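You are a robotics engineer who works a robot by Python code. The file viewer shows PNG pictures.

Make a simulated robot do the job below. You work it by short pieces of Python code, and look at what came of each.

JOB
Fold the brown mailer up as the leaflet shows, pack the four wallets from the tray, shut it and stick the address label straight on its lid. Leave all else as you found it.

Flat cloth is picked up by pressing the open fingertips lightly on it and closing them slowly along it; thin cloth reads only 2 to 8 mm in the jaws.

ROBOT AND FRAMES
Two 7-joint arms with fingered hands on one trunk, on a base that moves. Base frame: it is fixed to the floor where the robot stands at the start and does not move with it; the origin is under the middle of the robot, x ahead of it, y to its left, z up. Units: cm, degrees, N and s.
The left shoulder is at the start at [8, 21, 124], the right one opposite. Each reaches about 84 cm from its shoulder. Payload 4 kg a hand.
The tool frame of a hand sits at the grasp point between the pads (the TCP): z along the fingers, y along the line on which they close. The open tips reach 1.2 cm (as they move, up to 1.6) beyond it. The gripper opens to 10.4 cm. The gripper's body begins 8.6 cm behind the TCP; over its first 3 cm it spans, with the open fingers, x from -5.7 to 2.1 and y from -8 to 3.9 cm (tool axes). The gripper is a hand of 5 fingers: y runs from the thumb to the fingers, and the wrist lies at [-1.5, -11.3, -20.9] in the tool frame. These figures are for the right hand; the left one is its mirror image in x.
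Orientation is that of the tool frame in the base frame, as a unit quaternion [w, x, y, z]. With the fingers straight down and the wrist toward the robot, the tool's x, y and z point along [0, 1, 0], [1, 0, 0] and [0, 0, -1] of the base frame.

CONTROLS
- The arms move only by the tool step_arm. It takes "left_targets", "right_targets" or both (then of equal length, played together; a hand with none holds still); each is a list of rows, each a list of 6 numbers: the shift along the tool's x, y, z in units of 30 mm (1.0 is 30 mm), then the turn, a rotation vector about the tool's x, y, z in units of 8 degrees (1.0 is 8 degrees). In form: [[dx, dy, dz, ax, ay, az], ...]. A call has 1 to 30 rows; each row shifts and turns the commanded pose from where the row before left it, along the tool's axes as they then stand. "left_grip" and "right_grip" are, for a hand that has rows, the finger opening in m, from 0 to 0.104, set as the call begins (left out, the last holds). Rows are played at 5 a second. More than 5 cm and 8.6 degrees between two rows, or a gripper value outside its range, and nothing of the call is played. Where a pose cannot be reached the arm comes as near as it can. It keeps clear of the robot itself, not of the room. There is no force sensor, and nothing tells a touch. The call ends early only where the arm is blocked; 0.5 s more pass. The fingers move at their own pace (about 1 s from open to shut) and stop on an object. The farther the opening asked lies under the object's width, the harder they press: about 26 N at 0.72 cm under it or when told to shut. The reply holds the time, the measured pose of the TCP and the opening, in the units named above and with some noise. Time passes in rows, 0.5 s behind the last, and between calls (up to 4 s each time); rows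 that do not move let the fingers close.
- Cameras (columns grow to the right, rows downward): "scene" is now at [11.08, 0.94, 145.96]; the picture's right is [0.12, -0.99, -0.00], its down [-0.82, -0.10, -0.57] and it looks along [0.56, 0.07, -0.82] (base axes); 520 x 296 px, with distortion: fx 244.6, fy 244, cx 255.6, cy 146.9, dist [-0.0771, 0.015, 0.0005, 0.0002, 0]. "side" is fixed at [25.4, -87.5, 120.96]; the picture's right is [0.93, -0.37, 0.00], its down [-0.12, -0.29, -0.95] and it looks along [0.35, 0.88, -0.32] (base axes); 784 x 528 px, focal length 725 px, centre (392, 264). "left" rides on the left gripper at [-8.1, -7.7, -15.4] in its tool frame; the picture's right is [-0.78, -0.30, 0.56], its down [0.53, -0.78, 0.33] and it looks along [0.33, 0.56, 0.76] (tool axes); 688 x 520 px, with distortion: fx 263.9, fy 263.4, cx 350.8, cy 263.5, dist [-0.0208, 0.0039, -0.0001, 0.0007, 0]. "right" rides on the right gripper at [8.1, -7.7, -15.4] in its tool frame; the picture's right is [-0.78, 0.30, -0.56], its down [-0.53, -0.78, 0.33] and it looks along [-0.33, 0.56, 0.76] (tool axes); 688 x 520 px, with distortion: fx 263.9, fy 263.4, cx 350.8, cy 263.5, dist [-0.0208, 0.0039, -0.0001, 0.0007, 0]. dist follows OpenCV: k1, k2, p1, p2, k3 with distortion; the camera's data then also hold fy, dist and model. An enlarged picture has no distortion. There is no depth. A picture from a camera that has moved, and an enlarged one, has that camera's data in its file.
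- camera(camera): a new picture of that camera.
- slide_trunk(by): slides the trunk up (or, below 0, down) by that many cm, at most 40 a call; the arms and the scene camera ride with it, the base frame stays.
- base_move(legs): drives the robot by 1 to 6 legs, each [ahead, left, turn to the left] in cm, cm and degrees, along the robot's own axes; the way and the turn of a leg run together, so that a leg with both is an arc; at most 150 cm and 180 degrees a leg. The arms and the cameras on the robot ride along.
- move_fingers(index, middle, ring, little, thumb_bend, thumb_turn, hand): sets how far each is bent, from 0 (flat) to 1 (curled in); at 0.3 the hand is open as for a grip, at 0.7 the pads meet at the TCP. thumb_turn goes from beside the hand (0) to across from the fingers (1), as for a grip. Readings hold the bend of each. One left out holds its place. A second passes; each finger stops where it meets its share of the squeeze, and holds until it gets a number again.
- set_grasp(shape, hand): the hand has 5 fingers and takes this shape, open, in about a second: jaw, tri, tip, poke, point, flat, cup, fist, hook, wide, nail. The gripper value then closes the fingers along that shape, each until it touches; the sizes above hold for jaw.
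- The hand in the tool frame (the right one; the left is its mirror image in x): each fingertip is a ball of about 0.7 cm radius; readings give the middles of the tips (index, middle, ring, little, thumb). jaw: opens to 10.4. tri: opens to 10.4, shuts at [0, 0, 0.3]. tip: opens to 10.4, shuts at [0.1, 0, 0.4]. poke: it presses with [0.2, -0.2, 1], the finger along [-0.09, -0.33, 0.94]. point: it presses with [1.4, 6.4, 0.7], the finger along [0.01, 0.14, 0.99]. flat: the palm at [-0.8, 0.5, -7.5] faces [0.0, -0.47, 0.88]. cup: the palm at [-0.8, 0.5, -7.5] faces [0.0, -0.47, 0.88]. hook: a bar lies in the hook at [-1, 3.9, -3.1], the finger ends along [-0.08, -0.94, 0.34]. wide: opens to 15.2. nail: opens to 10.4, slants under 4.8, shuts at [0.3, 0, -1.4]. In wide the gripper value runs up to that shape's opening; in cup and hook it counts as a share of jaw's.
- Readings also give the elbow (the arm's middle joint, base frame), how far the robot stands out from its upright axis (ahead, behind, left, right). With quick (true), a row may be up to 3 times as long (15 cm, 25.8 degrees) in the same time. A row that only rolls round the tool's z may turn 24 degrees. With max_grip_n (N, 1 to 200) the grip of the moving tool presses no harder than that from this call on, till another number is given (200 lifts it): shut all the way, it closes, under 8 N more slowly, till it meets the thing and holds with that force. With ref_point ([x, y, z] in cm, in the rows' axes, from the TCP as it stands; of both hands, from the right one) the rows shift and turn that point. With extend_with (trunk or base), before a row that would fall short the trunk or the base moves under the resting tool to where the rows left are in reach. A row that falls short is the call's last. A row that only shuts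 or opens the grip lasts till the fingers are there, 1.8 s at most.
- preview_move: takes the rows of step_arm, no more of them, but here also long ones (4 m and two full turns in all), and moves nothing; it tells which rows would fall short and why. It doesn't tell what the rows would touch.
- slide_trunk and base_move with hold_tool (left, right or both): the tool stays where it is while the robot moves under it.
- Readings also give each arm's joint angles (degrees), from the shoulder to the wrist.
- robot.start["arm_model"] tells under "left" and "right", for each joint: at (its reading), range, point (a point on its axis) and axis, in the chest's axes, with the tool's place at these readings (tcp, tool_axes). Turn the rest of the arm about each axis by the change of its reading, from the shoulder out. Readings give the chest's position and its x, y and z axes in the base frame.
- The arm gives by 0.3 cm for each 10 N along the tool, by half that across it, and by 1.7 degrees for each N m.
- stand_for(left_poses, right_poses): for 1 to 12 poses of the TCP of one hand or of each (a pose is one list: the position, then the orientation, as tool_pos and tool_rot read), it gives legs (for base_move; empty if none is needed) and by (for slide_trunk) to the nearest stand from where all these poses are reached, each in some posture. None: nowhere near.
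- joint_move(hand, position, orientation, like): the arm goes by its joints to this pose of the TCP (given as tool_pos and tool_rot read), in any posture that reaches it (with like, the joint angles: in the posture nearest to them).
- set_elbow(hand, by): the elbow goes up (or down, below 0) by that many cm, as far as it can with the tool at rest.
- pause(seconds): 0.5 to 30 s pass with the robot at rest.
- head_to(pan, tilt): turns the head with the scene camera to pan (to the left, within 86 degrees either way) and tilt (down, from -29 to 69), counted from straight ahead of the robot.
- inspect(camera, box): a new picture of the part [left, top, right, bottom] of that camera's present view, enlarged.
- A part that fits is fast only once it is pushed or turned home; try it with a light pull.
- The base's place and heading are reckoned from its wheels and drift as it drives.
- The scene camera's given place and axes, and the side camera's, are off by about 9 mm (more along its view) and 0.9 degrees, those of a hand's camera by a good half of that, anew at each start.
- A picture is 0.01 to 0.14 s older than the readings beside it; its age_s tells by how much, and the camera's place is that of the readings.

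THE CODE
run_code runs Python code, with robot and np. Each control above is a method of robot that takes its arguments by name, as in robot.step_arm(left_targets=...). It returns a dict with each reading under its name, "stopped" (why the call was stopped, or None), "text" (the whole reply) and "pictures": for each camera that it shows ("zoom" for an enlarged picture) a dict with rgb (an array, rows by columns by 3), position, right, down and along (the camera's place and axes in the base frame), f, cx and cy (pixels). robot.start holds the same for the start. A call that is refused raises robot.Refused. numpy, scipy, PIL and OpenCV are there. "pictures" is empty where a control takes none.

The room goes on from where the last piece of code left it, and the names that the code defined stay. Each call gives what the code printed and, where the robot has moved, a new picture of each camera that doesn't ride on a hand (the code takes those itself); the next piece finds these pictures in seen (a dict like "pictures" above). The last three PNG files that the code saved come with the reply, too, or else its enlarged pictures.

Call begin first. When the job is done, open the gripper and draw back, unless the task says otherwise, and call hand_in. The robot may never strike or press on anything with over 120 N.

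Request:
begin()

```text
The code runs in /workdir/runs/start0.
t: 0.0
left_tool_pos: [40.09, 56.27, 103.48]
left_tool_rot: [0.0, 0.707, 0.707, -0.001]
left_grip_width: 10.36
left_shape: jaw
left_bend: [0.3, 0.3, 0.3, 0.3, 0.3, 0.97]
left_fingertips: [[-0.61, 5.81, 0.35], [1.08, 5.9, 0.4], [2.87, 5.98, 0.0], [4.37, 5.72, -1.84], [-0.05, -5.86, 0.17]]
left_joint angles: [84.5, 55.5, -37.1, 83.4, 59.1, -94.5, -29.0]
left_elbow: [9.01, 45.02, 105.91]
right_tool_pos: [45.39, -50.34, 103.12]
right_tool_rot: [-0.001, 0.707, 0.708, -0.001]
right_grip_width: 10.34
right_shape: jaw
right_bend: [0.3, 0.3, 0.3, 0.3, 0.3, 0.97]
right_fingertips: [[0.61, 5.76, 0.32], [-1.05, 5.87, 0.37], [-2.82, 5.94, -0.03], [-4.33, 5.73, -1.92], [-0.03, -5.87, 0.14]]
right_joint angles: [84.2, 60.7, -54.2, 87.9, 63.7, -83.6, -13.5]
right_elbow: [8.93, -46.76, 108.28]
trunk travel left (down, up): [-61.5, 22.5]
robot x, y, heading: [0.01, -0.1, -0.1]
stands out: [53.2, 27.0, 62.6, 56.6]
chest position: [0.16, -0.05, 124.0]
chest axes: [[1.0, 0.0, -0.0017], [0.0, 1.0, -0.0001], [0.0017, 0.0001, 1.0]]
head pan, tilt: [6.8, 55.4]
at 0 s; pictures: scene, side
```

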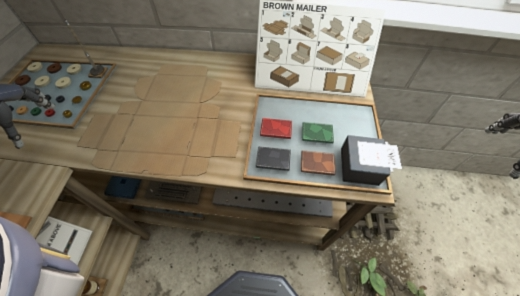

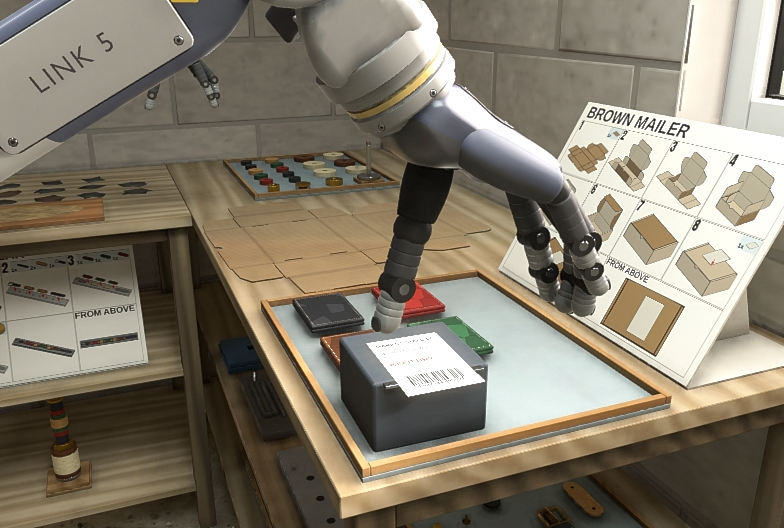

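```python
from PIL import Image
import cv2, time
print(robot.start.keys())
print(robot.start['arm_model'])
def save(p,name):
    Image.fromarray(p['rgb'].astype(np.uint8)).save(name)
r=robot.inspect(camera='scene',box=[250,0,390,100]); save(r['pictures']['zoom'],'a.png'); print(r['pictures']['zoom']['rgb'].shape); print(r['text'])
r=robot.inspect(camera='side',box=[490,90,784,390]); save(r['pictures']['zoom'],'b.png')
r=robot.inspect(camera='scene',box=[65,55,255,190]); save(r['pictures']['zoom'],'c.png')
```

```text
dict_keys(['stopped', 'text', 't', 'left_tool_pos', 'left_tool_rot', 'left_grip_width', 'left_shape', 'left_bend', 'left_fingertips', 'left_joint angles', 'left_elbow', 'right_tool_pos', 'right_tool_rot', 'right_grip_width', 'right_shape', 'right_bend', 'right_fingertips', 'right_joint angles', 'right_elbow', 'trunk travel left (down, up)', 'robot x, y, heading', 'stands out', 'chest position', 'chest axes', 'head pan, tilt', 'pictures', 'arm_model'])
{'left': {'at': [84.46, 55.49, -37.07, 83.38, 59.06, -94.52, -29.02], 'range': [[-107.0, 107.0], [-66.0, 124.0], [-147.0, 147.0], [2.0, 147.0], [-164.0, 164.0], [-115.0, 115.0], [-172.0, 172.0]], 'point': [[7.78, 20.99, 7.02], [7.79, 20.99, 0.02], [8.52, 28.37, -5.07], [8.92, 44.81, -18.28], [15.13, 47.92, -11.35], [28.33, 57.78, 0.66], [32.56, 57.78, -4.92]], 'axis': [[-0.0017, -0.0001, 1.0], [0.9953, -0.0965, 0.0017], [-0.0805, -0.8202, 0.5663], [0.7621, -0.4169, -0.4955], [-0.6475, -0.4836, -0.589], [0.3868, -0.8745, 0.2928], [-0.6036, 0.0, 0.7973]], 'slides': [False, False, False, False, False, False, False], 'tcp': [39.73, 56.28, -20.23], 'tool_axes': [[0.0, 1.0, 0.0], [1.0, 0.0, 0.0023], [0.0023, 0.0, -1.0]]}, 'right': {'at': [84.17, 60.73, -54.23, 87.95, 63.73, -83.56, -13.53], 'range': [[-107.0, 107.0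], [-66.0, 124.0], [-147.0, 147.0], [2.0, 147.0], [-164.0, 164.0], [-115.0, 115.0], [-172.0, 172.0]], 'point': [[7.78, -21.01, 7.02], [7.79, -21.01, 0.02], [8.6, -28.82, -4.38], [8.8, -46.64, -15.67], [16.73, -47.15, -9.92], [33.83, -51.91, 0.15], [38.05, -51.9, -5.44]], 'axis': [[0.0017, 0.0001, -1.0], [-0.9948, -0.1015, -0.0017], [0.0894, -0.8677, -0.4889], [-0.5423, -0.4541, 0.7068], [0.8381, -0.233, 0.4934], [-0.1868, -0.9721, -0.1418], [0.6033, 0.0004, -0.7975]], 'slides': [False, False, False, False, False, False, False], 'tcp': [45.21, -50.4, -20.75], 'tool_axes': [[0.0002, 1.0, 0.0006], [1.0, -0.0002, 0.0019], [0.0019, 0.0006, -1.0]]}}
(295, 520, 3)
2.74 times; it has an f, cx and cy of its own
at 0 s; pictures: a.png, b.png, c.png
```

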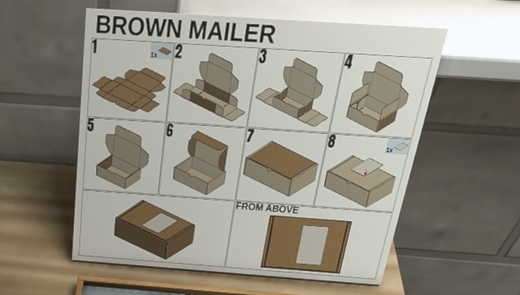

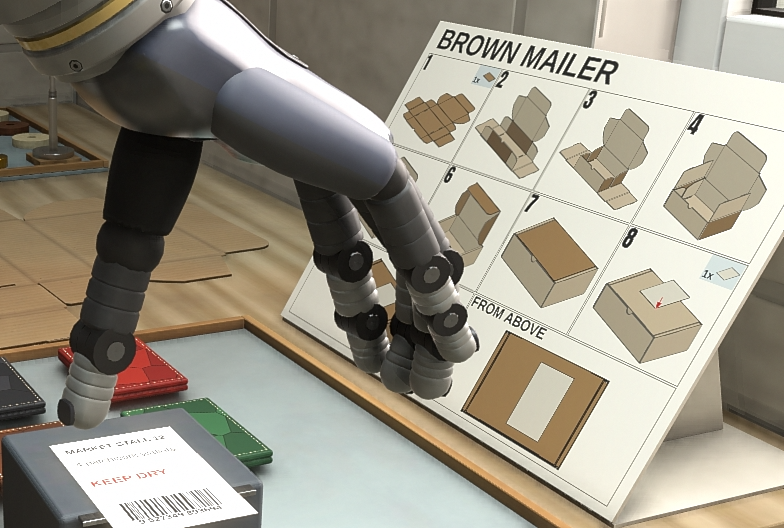

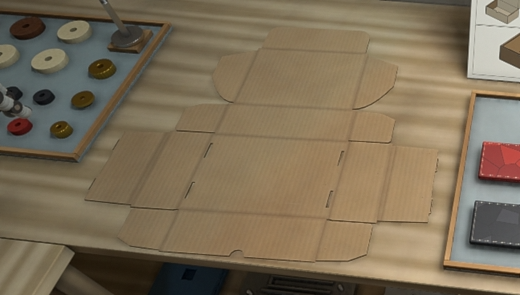

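```python
def zoom(cam,box,name,scale=1):
    r=robot.inspect(camera=cam,box=box); p=r['pictures']['zoom']
    im=Image.fromarray(p['rgb'].astype(np.uint8))
    if scale!=1: im=im.resize((int(im.width*scale),int(im.height*scale)),Image.LANCZOS)
    im.save(name); return p
zoom('side',[555,110,705,210],'a.png',1.5)
zoom('side',[650,135,784,235],'b.png',1.5)
zoom('scene',[255,10,325,70],'c.png',2)
```

```text
at 0 s; pictures: a.png, b.png, c.png
```

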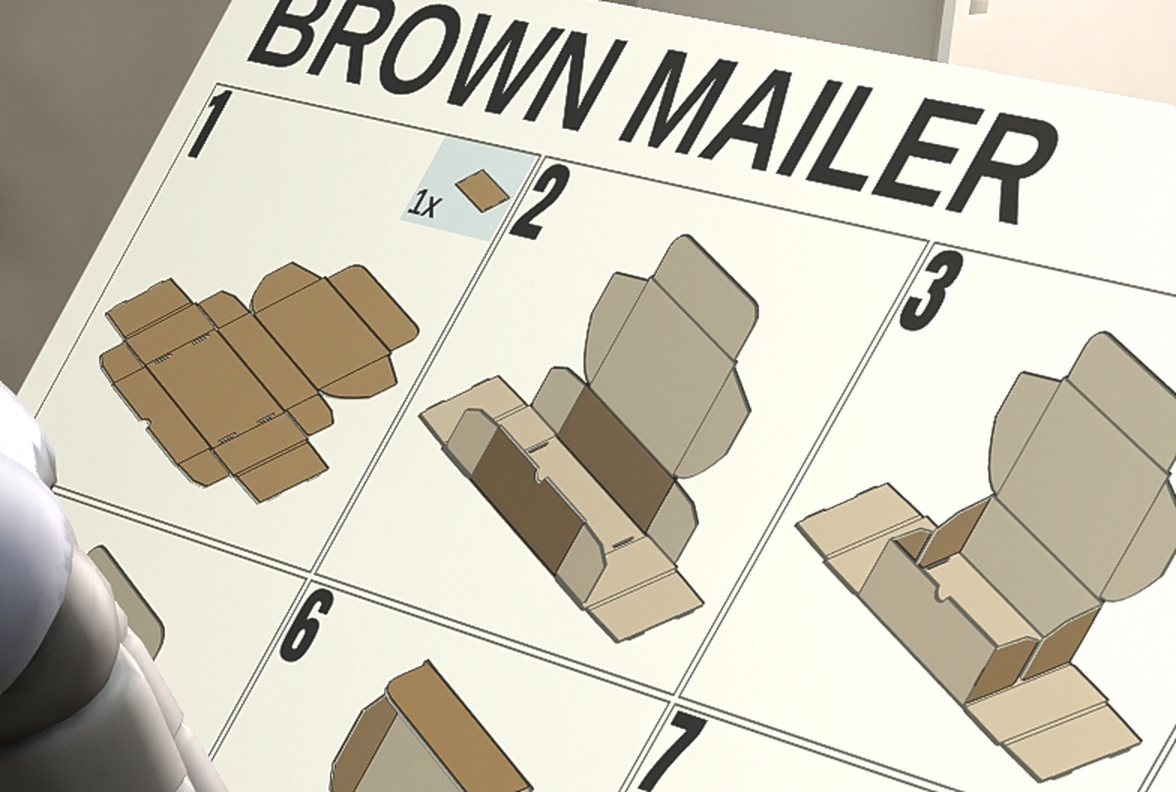

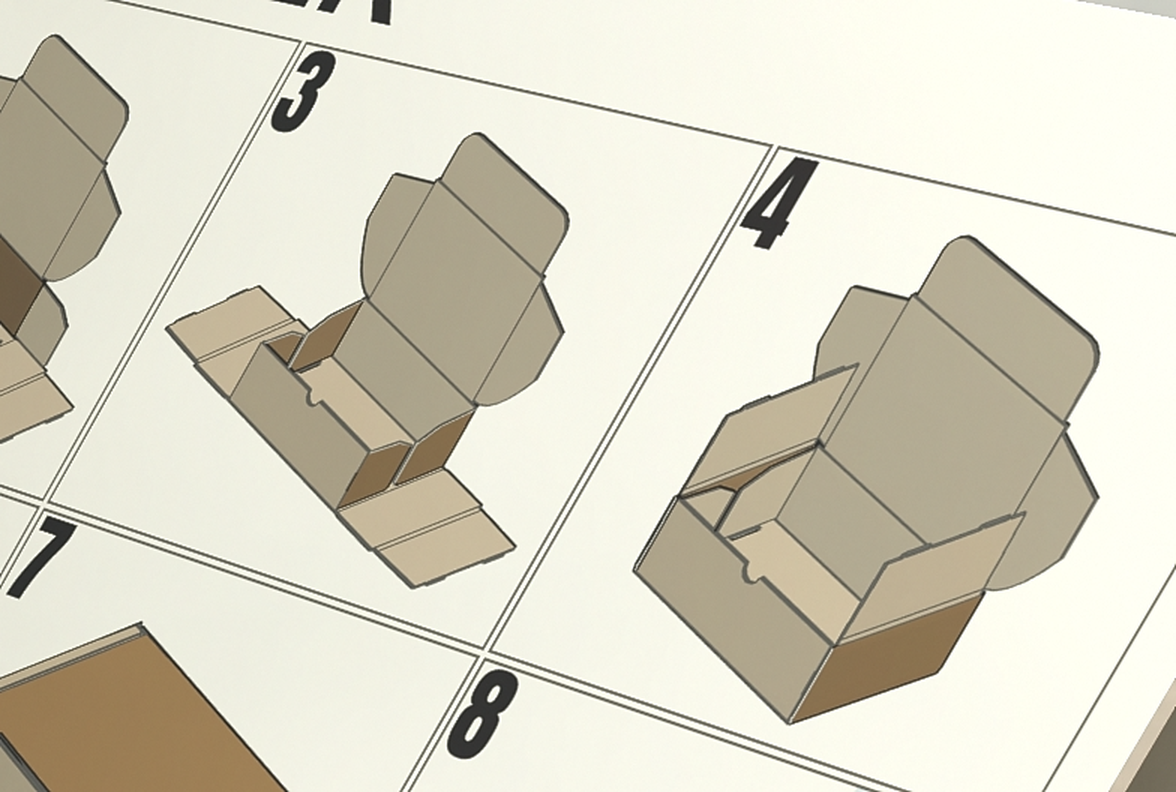

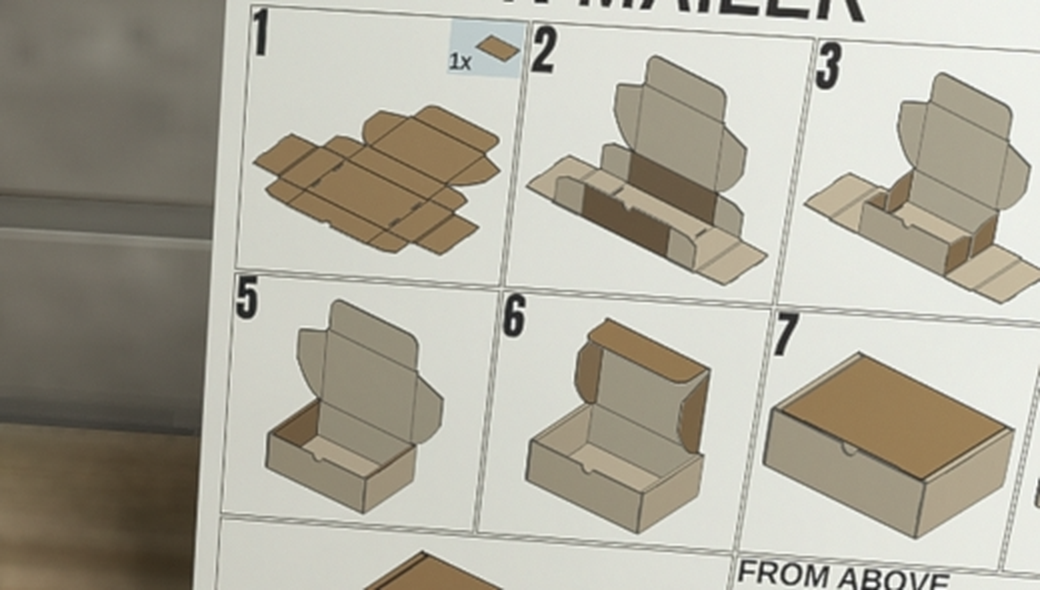

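```python
zoom('scene',[310,35,380,75],'a.png',2)
zoom('scene',[255,55,380,100],'b.png',2)
zoom('side',[570,220,760,370],'c.png',1.5)
for k,v in robot.start['pictures'].items():
    print(k,{a:b for a,b in v.items() if a!='rgb'})
```

```text
scene {'position': array([ 11.08,   0.94, 145.96]), 'right': array([ 1.177e-01, -9.930e-01, -1.000e-04]), 'down': array([-0.8188, -0.097 , -0.5658]), 'along': array([ 0.5618,  0.0667, -0.8246]), 'f': 244.6, 'cx': 255.6, 'cy': 146.9, 'fy': 244.0, 'dist': array([-0.0771,  0.015 ,  0.0005,  0.0002,  0.    ]), 'model': 'radial', 'age_s': 0.083}
right {'position': array([ 37.98, -42.32, 118.47]), 'right': array([ 0.2971, -0.7754,  0.5571]), 'down': array([-0.7779, -0.5349, -0.3297]), 'along': array([ 0.5537, -0.3354, -0.7622]), 'f': 263.9, 'cx': 350.8, 'cy': 263.5, 'fy': 263.4, 'dist': array([-0.0208,  0.0039, -0.0001,  0.0007,  0.    ]), 'model': 'radial', 'age_s': 0.077}
left {'position': array([ 32.39,  48.35, 119.07]), 'right': array([-0.2958, -0.7759, -0.5572]), 'down': array([-0.7773,  0.5345, -0.3318]), 'along': array([ 0.5552,  0.335 , -0.7612]), 'f': 263.9, 'cx': 350.8, 'cy': 263.5, 'fy': 263.4, 'dist': array([-0.0208,  0.0039, -0.0001,  0.0007,  0.    ]), 'model': 'radial', 'age_s': 0.096}
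side {'position': array([ 25.4 , -87.5 , 120.96]), 'right': array([ 0.9275, -0.3738,  0.    ]), 'down': array([-0.1185, -0.294 , -0.9484]), 'along': array([ 0.3545,  0.8797, -0.317 ]), 'f': 725.3, 'cx': 392.0, 'cy': 264.0, 'age_s': 0.107}
at 0 s; pictures: a.png, b.png, c.png
```

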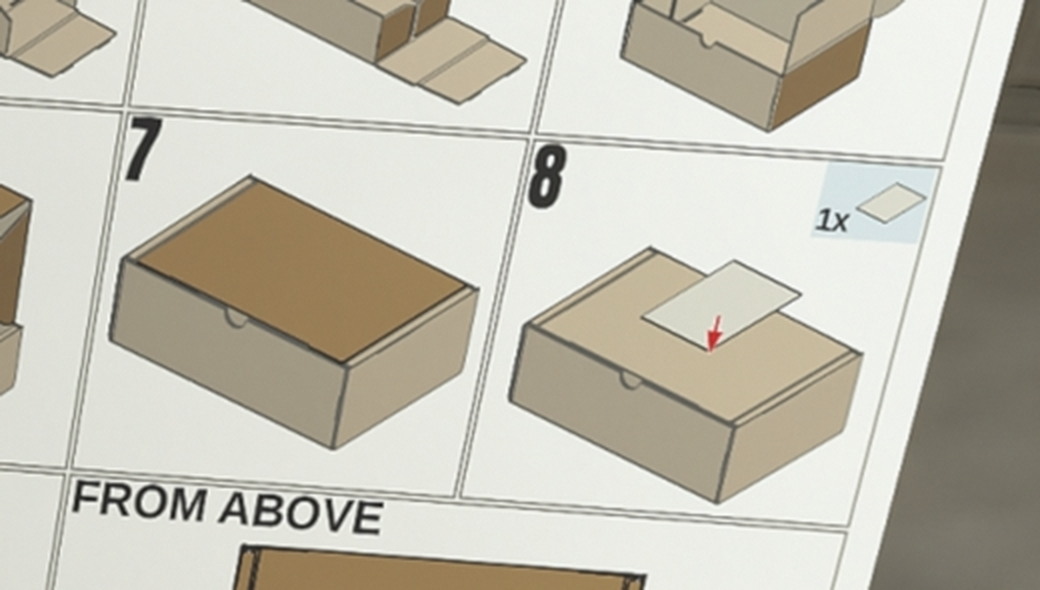

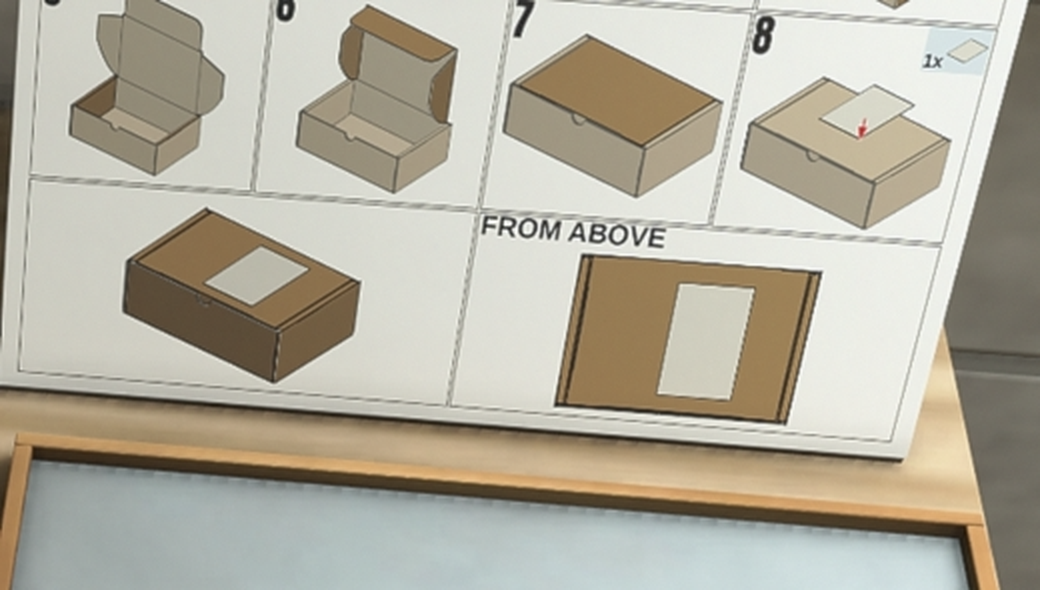

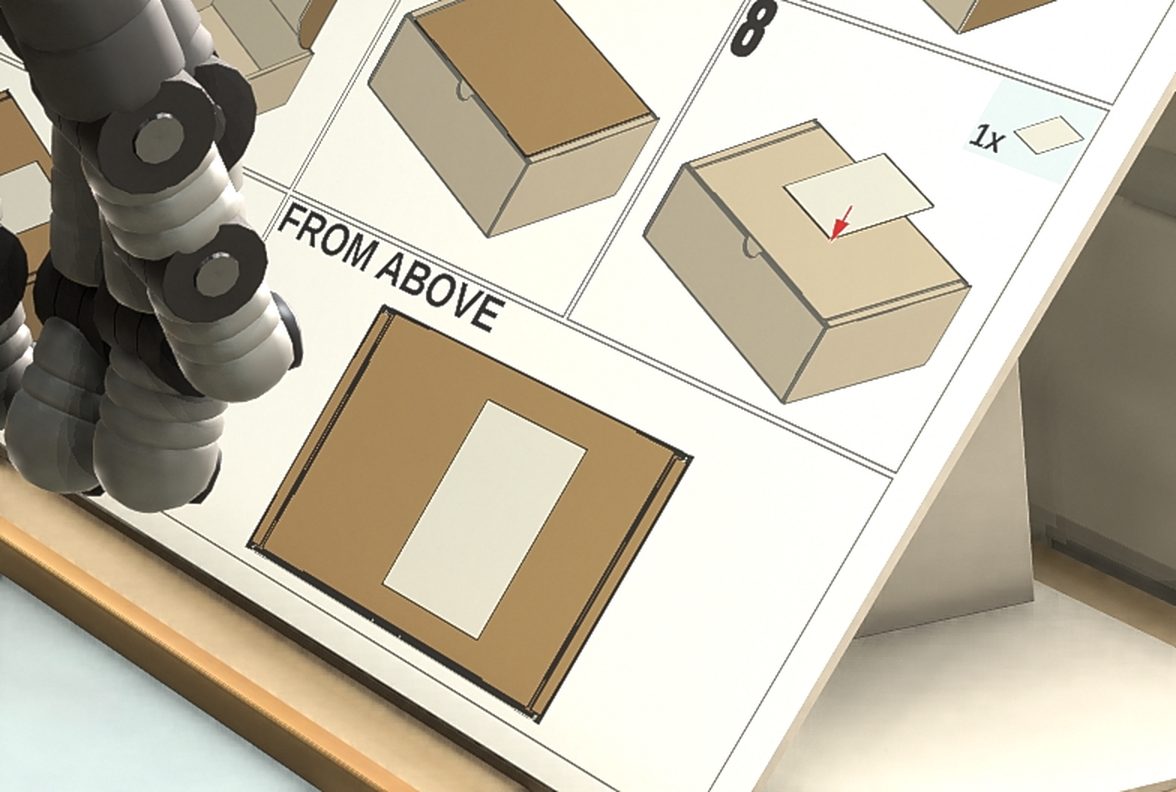

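```python
from scipy.spatial.transform import Rotation as Rot, Slerp
np.set_printoptions(precision=2,suppress=True,linewidth=160)
def Kof(p): return np.array([[p['f'],0,p['cx']],[0,p.get('fy',p['f']),p['cy']],[0,0,1.]])
def Rof(p): return np.stack([p['right'],p['down'],p['along']],1).astype(float)
def ray(p,u,v):
    if p.get('dist') is not None:
        x,y=cv2.undistortPointsIter(np.array([[[u,v]]],float),Kof(p),np.array(p['dist'],float),None,None,(cv2.TERM_CRITERIA_COUNT,50,0))[0,0]
    else:
        x=(u-p['cx'])/p['f']; y=(v-p['cy'])/p.get('fy',p['f'])
    d=Rof(p)@np.array([x,y,1.]); return np.array(p['position'],float),d/np.linalg.norm(d)
def proj(p,X):
    X=np.atleast_2d(np.array(X,float)); c=(X-np.array(p['position']))@Rof(p)
    d=np.array(p['dist'],float) if p.get('dist') is not None else np.zeros(5)
    uv=cv2.projectPoints(c.reshape(-1,1,3),np.zeros(3),np.zeros(3),Kof(p),d)[0].reshape(-1,2)
    return uv
def hit(p,u,v,z,ax=2):
    o,d=ray(p,u,v); return o+d*(z-o[ax])/d[ax]
def tri(*obs):
    A=np.zeros((3,3));b=np.zeros(3);rs=[]
    for p,u,v in obs:
        o,d=ray(p,u,v);M=np.eye(3)-np.outer(d,d);A+=M;b+=M@o;rs.append((o,M))
    X=np.linalg.solve(A,b); return X,[round(float(np.linalg.norm(M@(X-o))),2) for o,M in rs]
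def cam(c,name=None,scale=1):
    p=robot.camera(camera=c)['pictures'][c]
    if name:
        im=Image.fromarray(p['rgb'].astype(np.uint8))
        if scale!=1: im=im.resize((int(im.width*scale),int(im.height*scale)),Image.LANCZOS)
        im.save(name)
    return p
S=robot.start['pictures']
# tray corners
print(tri((S['scene'],244,180),(S['side'],262,302)))
print(tri((S['scene'],396,196),(S['side'],363,470)))
print(tri((S['scene'],375,100),(S['side'],672,400)))
print(tri((S['scene'],258,96),(S['side'],478,270)))
cam('left','a.png',1.5);cam('right','b.png',1.5); cam('scene','c.png',2);
```

```text
(array([43.23,  8.02, 82.93]), [0.94, 0.94])
(array([ 42.91, -35.37,  82.92]), [0.81, 0.81])
(array([ 79.2 , -34.87,  83.04]), [0.53, 0.53])
(array([77.71,  7.78, 83.18]), [0.93, 0.93])
at 0 s; pictures: a.png, b.png, c.png
```

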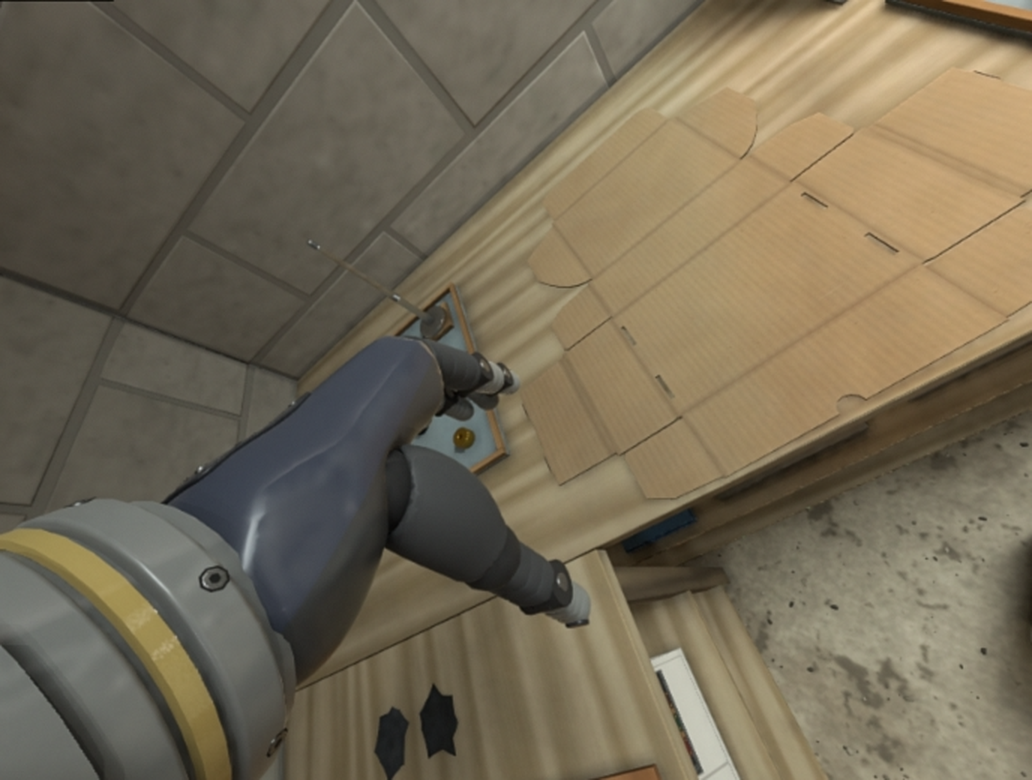

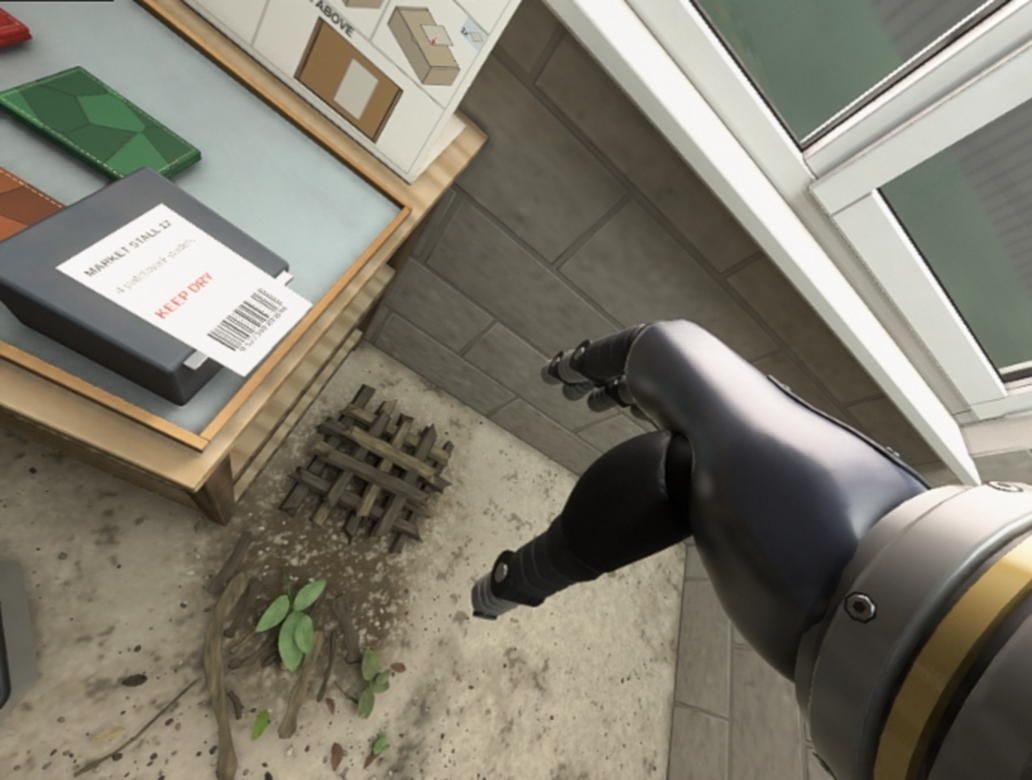

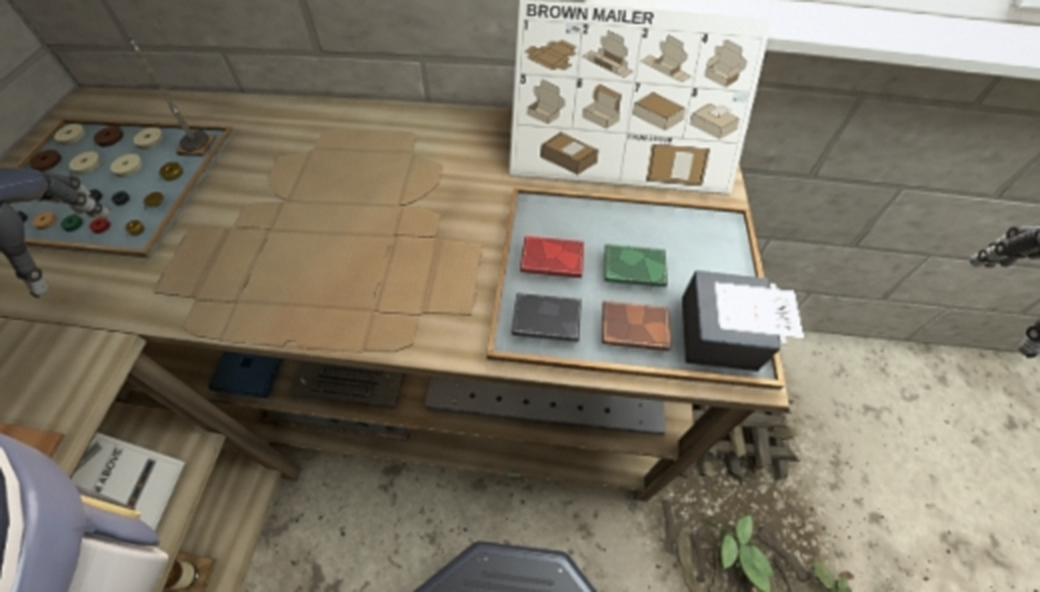

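```python
r=robot.head_to(pan=45,tilt=65); P1=r['pictures']['scene']; save(P1,'a.png')
r=robot.head_to(pan=85,tilt=65); P2=r['pictures']['scene']; save(P2,'b.png')
r=robot.head_to(pan=35,tilt=48); P3=r['pictures']['scene']; save(P3,'c.png'); print(r['text'])
for n in 'abc':
    im=Image.open(n+'.png'); im.resize((1040,592),Image.LANCZOS).save(n+'.png')
```

```text
Traceback (most recent call last):
  File "code5", line 2, in <module>
    r=robot.head_to(pan=45,tilt=65); P1=r['pictures']['scene']; save(P1,'a.png')
                                        ~~~~~~~~~~~~~^^^^^^^^^
KeyError: 'scene'
at 1 s; pictures: scene, side
```

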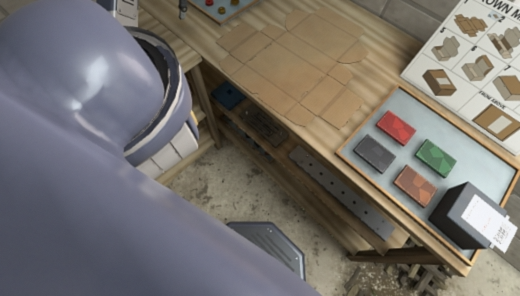

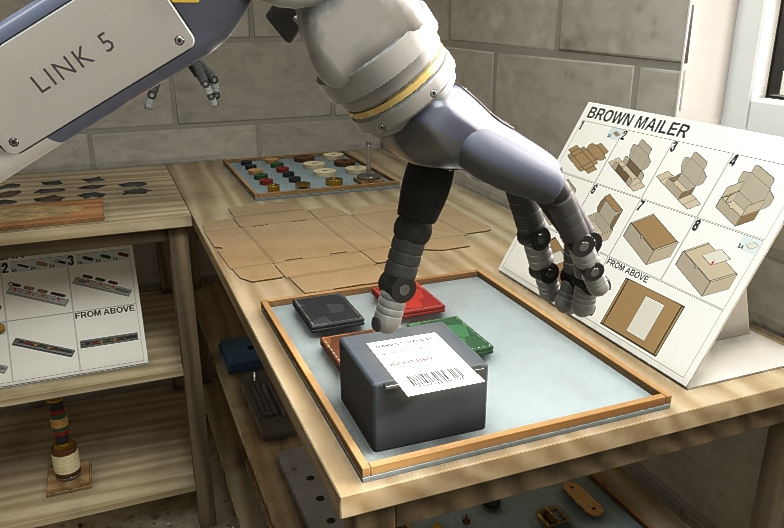

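```python
r=robot.head_to(pan=35,tilt=48); print(r['text'])
P3=cam('scene'); PL=cam('left')
def ortho(p,x0,x1,y0,y1,z,s=16,name=None,grid=5):
    # top view: up = +x, left = +y
    xs=np.arange(x1,x0,-1/s); ys=np.arange(y1,y0,-1/s)
    X,Y=np.meshgrid(xs,ys,indexing='ij')
    uv=proj(p,np.stack([X.ravel(),Y.ravel(),np.full(X.size,z)],1)).reshape(X.shape+(2,)).astype(np.float32)
    im=cv2.remap(p['rgb'].astype(np.uint8),uv[...,0],uv[...,1],cv2.INTER_CUBIC)
    im=np.ascontiguousarray(im)
    if grid:
        for x in np.arange(np.ceil(x0/grid)*grid,x1,grid):
            for y in np.arange(np.ceil(y0/grid)*grid,y1,grid):
                cv2.drawMarker(im,(int(round((y1-y)*s)),int(round((x1-x)*s))),(0,0,255),cv2.MARKER_CROSS,7,1)
            cv2.putText(im,'%g'%x,(2,int((x1-x)*s)+4),0,0.45,(255,255,0),1)
        for y in np.arange(np.ceil(y0/grid)*grid,y1,grid):
            cv2.putText(im,'%g'%y,(int((y1-y)*s)-8,12),0,0.45,(255,255,0),1)
    if name: Image.fromarray(im).save(name)
    return im
z3=zoom('scene',[140,50,380,220],'c.png',2)
ortho(z3,35,95,5,70,82,name='a.png'); ortho(PL,35,95,5,70,82,name='b.png');
```

```text
t: 2.6
left_tool_pos: [40.06, 56.28, 103.48]
left_tool_rot: [0.0, 0.707, 0.707, -0.001]
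left_grip_width: 10.36
left_shape: jaw
left_bend: [0.3, 0.3, 0.3, 0.3, 0.3, 0.97]
left_fingertips: [[-0.61, 5.81, 0.35], [1.08, 5.9, 0.4], [2.87, 5.98, 0.0], [4.37, 5.72, -1.84], [-0.05, -5.86, 0.17]]
left_joint angles: [84.5, 55.5, -37.1, 83.4, 59.0, -94.6, -29.0]
left_elbow: [9.01, 45.02, 105.91]
right_tool_pos: [45.4, -50.34, 103.11]
right_tool_rot: [-0.001, 0.707, 0.708, -0.001]
right_grip_width: 10.34
right_shape: jaw
right_bend: [0.3, 0.3, 0.3, 0.3, 0.3, 0.97]
right_fingertips: [[0.61, 5.76, 0.32], [-1.05, 5.87, 0.37], [-2.82, 5.94, -0.03], [-4.33, 5.73, -1.92], [-0.03, -5.87, 0.14]]
right_joint angles: [84.1, 60.7, -54.2, 87.9, 63.7, -83.6, -13.5]
right_elbow: [8.93, -46.76, 108.28]
trunk travel left (down, up): [-61.5, 22.5]
robot x, y, heading: [0.01, -0.1, -0.1]
stands out: [53.2, 27.0, 62.6, 56.6]
chest position: [0.15, -0.05, 124.0]
chest axes: [[1.0, 0.0, -0.0016], [0.0, 1.0, -0.0001], [0.0016, 0.0001, 1.0]]
head pan, tilt: [35.1, 48.1]
at 3 s; pictures: scene, side, c.png, a.png, b.png
```

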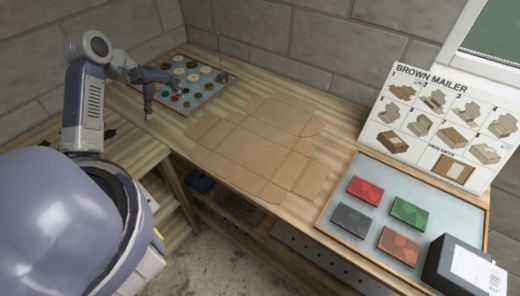

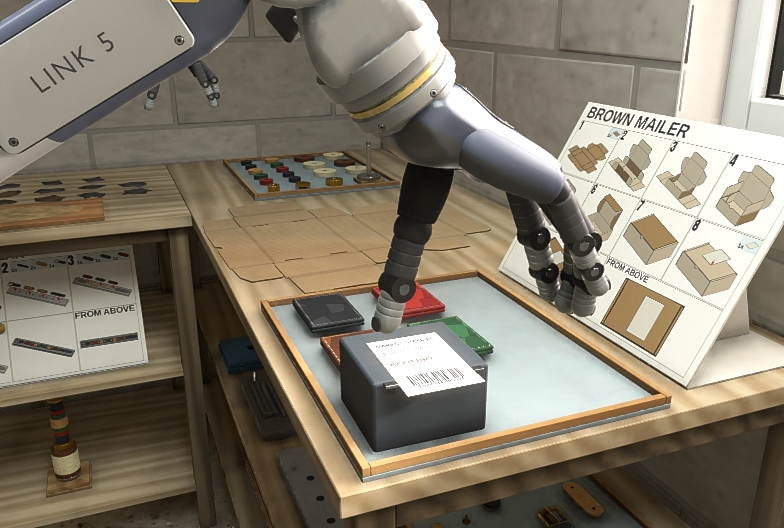

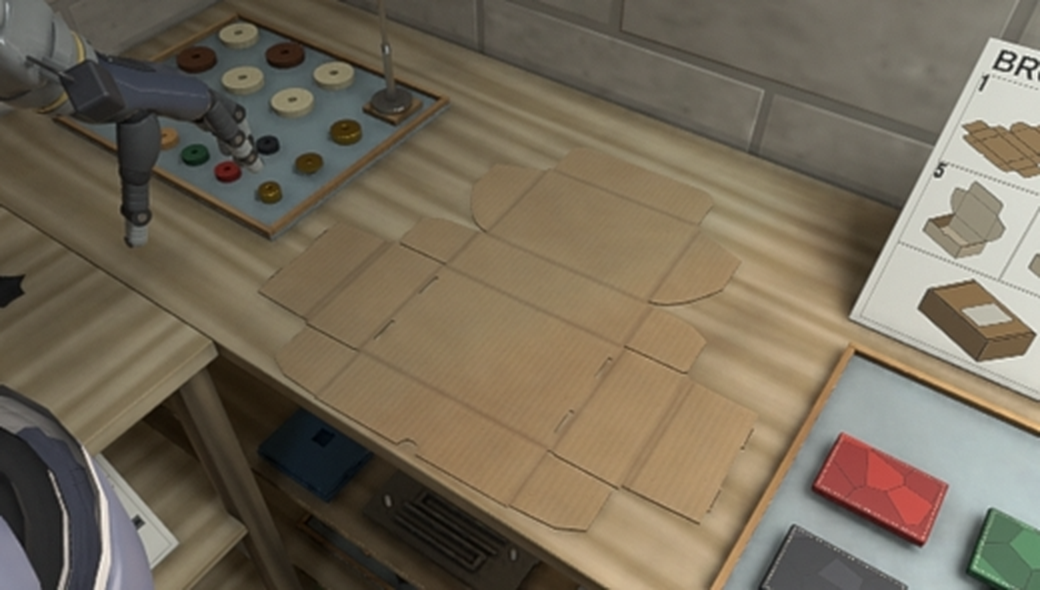

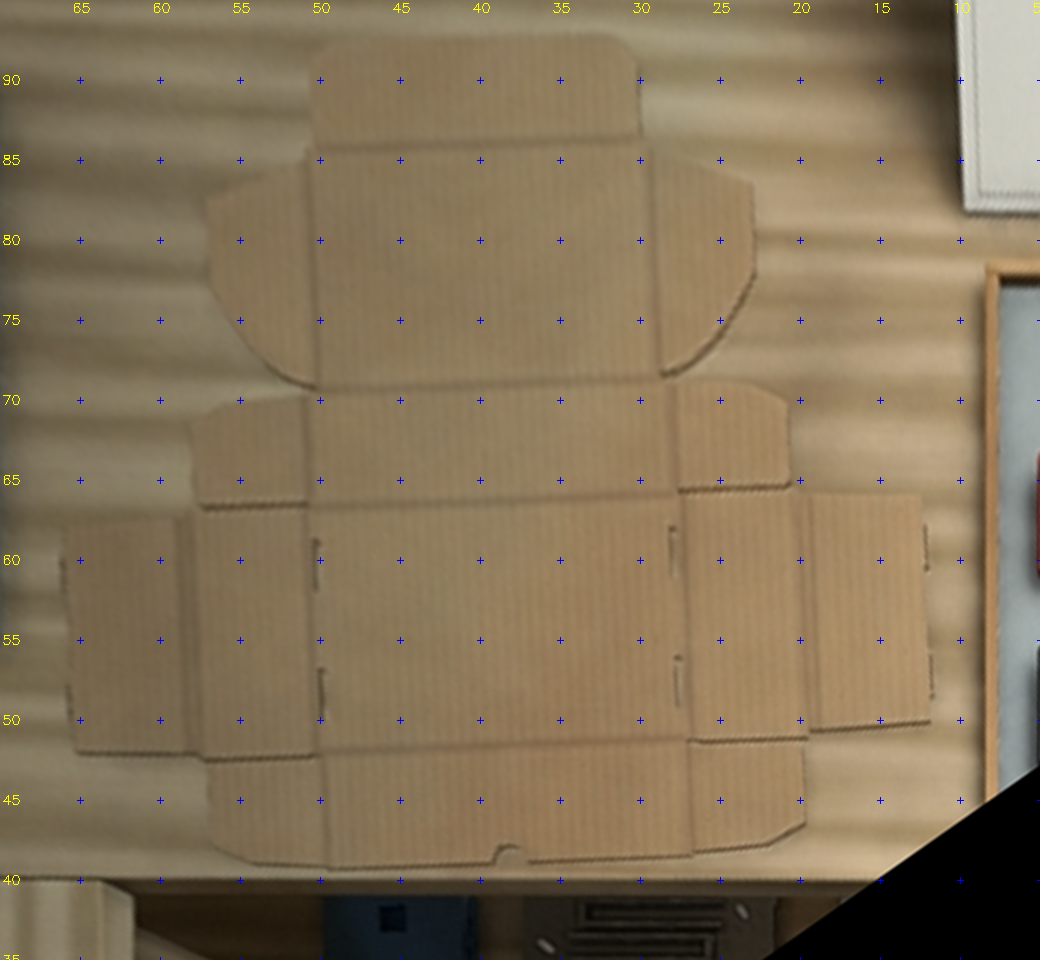

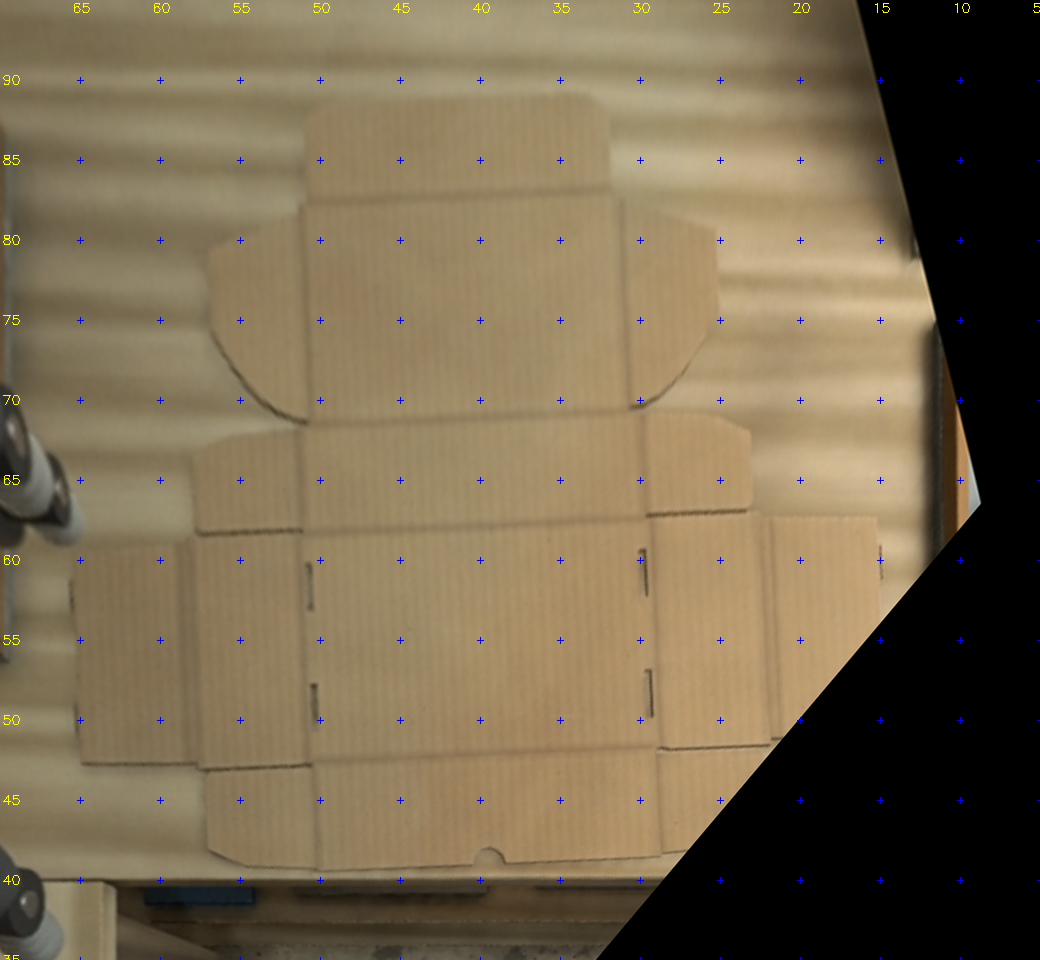

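```python
LIB=r'''
def q2R(q): return Rot.from_quat([q[1],q[2],q[3],q[0]]).as_matrix()
def R2q(R):
    q=Rot.from_matrix(R).as_quat(); return [float(q[3]),float(q[0]),float(q[1]),float(q[2])]
def rx(a): return Rot.from_euler('x',a,degrees=True).as_matrix()
def ry(a): return Rot.from_euler('y',a,degrees=True).as_matrix()
def rz(a): return Rot.from_euler('z',a,degrees=True).as_matrix()
RD=np.array([[0,1,0],[1,0,0],[0,0,-1.]])
A=lambda *a: np.array(a,float)
def upd(r):
    global LAST
    if 'left_tool_pos' in r: LAST=r
    if r.get('stopped'): print('STOPPED:',r['stopped'])
    return r
def meas(h): return np.array(LAST[h+'_tool_pos'],float),q2R(LAST[h+'_tool_rot'])
def sync(*hs):
    for h in hs or ('left','right'): CMD[h]=meas(h)
def tips(h):
    p,R=meas(h); return p+np.array(LAST[h+'_fingertips'])@R.T
def ang(Ra,Rb): return np.degrees(np.linalg.norm(Rot.from_matrix(Ra.T@Rb).as_rotvec()))
def interp(a,b,n):
    rv=Rot.from_matrix(a[1].T@b[1]).as_rotvec()
    return [(a[0]+(b[0]-a[0])*i/n, a[1]@Rot.from_rotvec(rv*i/n).as_matrix()) for i in range(1,n+1)]
def nsteps(a,b,v,w): return max(1,int(np.ceil(max(np.linalg.norm(b[0]-a[0])/v,ang(a[1],b[1])/w)-1e-6)))
def torows(start,poses):
    rows=[];p,R=start
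    for q,Q in poses:
        rows.append([float(x) for x in np.r_[R.T@(q-p)/3,np.degrees(Rot.from_matrix(R.T@Q).as_rotvec())/8]]);p,R=q,Q
    return rows
def play(left=None,right=None,lg=None,rg=None,**kw):
    P={h:x for h,x in (('left',left),('right',right)) if x}
    n=max(len(x) for x in P.values())
    for h in P: P[h]=list(P[h])+[P[h][-1]]*(n-len(P[h]))
    for i in range(0,n,30):
        a=dict(kw)
        for h in P: a[h+'_targets']=torows(CMD[h],P[h][i:i+30])
        if i==0:
            if lg is not None: a['left_grip']=lg/100
            if rg is not None: a['right_grip']=rg/100
        r=upd(robot.step_arm(**a))
        if r.get('stopped'):
            print(r['text'][:400]); sync(*P.keys()); raise RuntimeError('stopped')
        for h in P: CMD[h]=P[h][min(i+29,n-1)]
    return r
def way(h,wps,v=2.5,w=7,start=None):
    cur=start or CMD[h];out=[]
    for wp in wps:
        wp=(cur[0] if wp[0] is None else np.array(wp[0],float), cur[1] if wp[1] is None else wp[1])
        out+=interp(cur,wp,nsteps(cur,wp,v,w));cur=wp
    return out
def err(h):
    p,R=meas(h); return p-CMD[h][0], round(ang(R,CMD[h][1]),2)
def go(h,p=None,R=None,v=2.5,w=7,g=None,q=False,**kw):
    a={h:way(h,[(p,R)],v,w)}
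    if g is not None: a['lg' if h=='left' else 'rg']=g
    r=play(**a,**kw)
    if not q: print(h,'at',meas(h)[0],'err',*err(h))
    return r
def gow(h,wps,v=2.5,w=7,q=False,**kw):
    r=play(**{h:way(h,wps,v,w)},**kw)
    if not q: print(h,'at',meas(h)[0],'err',*err(h))
    return r
def rel(h,d,**kw): return go(h,CMD[h][0]+np.array(d,float),**kw)
def go2(pl=None,Rl=None,pr=None,Rr=None,v=2.5,w=7,**kw):
    a=(CMD['left'][0] if pl is None else np.array(pl,float),CMD['left'][1] if Rl is None else Rl)
    b=(CMD['right'][0] if pr is None else np.array(pr,float),CMD['right'][1] if Rr is None else Rr)
    n=max(nsteps(CMD['left'],a,v,w),nsteps(CMD['right'],b,v,w))
    r=play(interp(CMD['left'],a,n),interp(CMD['right'],b,n),**kw)
    print('L',meas('left')[0],*err('left'),'R',meas('right')[0],*err('right'))
    return r
def prev(h,wps,start=None):
    poses=[];cur=CMD[h]
    for wp in wps: poses.append((np.array(wp[0],float),wp[1]))
    r=robot.preview_move(**{h+'_targets':torows(cur,poses)}); return r['text']
def jm(h,p,R,like=None):
    kw={} if like is None else {'like':[float(x) for x in like]}
    r=upd(robot.joint_move(hand=h,position=[float(x) for x in p],orientation=R2q(R),**kw)); CMD[h]=(np.array(p,float),R)
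    print(h,'jm',meas(h)[0],*err(h),LAST[h+'_joint angles']); return r
def shape(h,s): return upd(robot.set_grasp(shape=s,hand=h))
def fing(h,**kw): return upd(robot.move_fingers(hand=h,**kw))
def wait(s=0.5): return upd(robot.pause(seconds=s))
def head(p,t): return upd(robot.head_to(pan=p,tilt=t))
def st():
    for h in ('left','right'): print(h,meas(h)[0],'err',*err(h),'J',LAST[h+'_joint angles'],'elb',LAST[h+'_elbow'],'w',LAST[h+'_grip_width'],LAST[h+'_shape'])
    print('base',LAST['robot x, y, heading'],'chest',LAST['chest position'],'out',LAST['stands out'],'t',LAST['t'])
'''
exec(LIB,globals())
CMD={}
wait(); sync(); st()
go('right',[42,-30,118],RD)
p=cam('right','a.png',1.5)
zoom('side',[190,185,510,305],'b.png',1.7)
head(0,69); cam('scene','c.png',2); st()
```

```text
left [ 40.06  56.28 103.48] err [0. 0. 0.] 0.0 J [84.5, 55.5, -37.1, 83.4, 59.0, -94.6, -29.0] elb [9.01, 45.02, 105.91] w 10.36 jaw
right [ 45.4  -50.34 103.11] err [0. 0. 0.] 0.0 J [84.1, 60.7, -54.2, 87.9, 63.7, -83.6, -13.5] elb [8.93, -46.76, 108.28] w 10.34 jaw
base [0.01, -0.1, -0.1] chest [0.15, -0.05, 124.0] out [53.2, 27.0, 62.6, 56.6] t 3.1
right at [ 42.08 -30.15 117.97] err [ 0.08 -0.15 -0.03] 0.18
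left [ 40.08  56.3  103.47] err [ 0.02  0.02 -0.01] 0.0 J [84.5, 55.4, -37.1, 83.4, 59.0, -94.5, -29.1] elb [9.09, 44.77, 105.4] w 10.36 jaw
right [ 42.08 -30.16 117.96] err [ 0.08 -0.16 -0.04] 0.18 J [73.8, 86.8, -49.7, 114.6, 80.5, -98.7, 34.6] elb [15.16, -49.71, 120.98] w 10.34 jaw
base [0.01, -0.1, -0.1] chest [0.12, -0.12, 124.15] out [49.7, 27.0, 62.6, 57.2] t 7.8
at 8 s; pictures: scene, side, a.png, b.png, c.png
```

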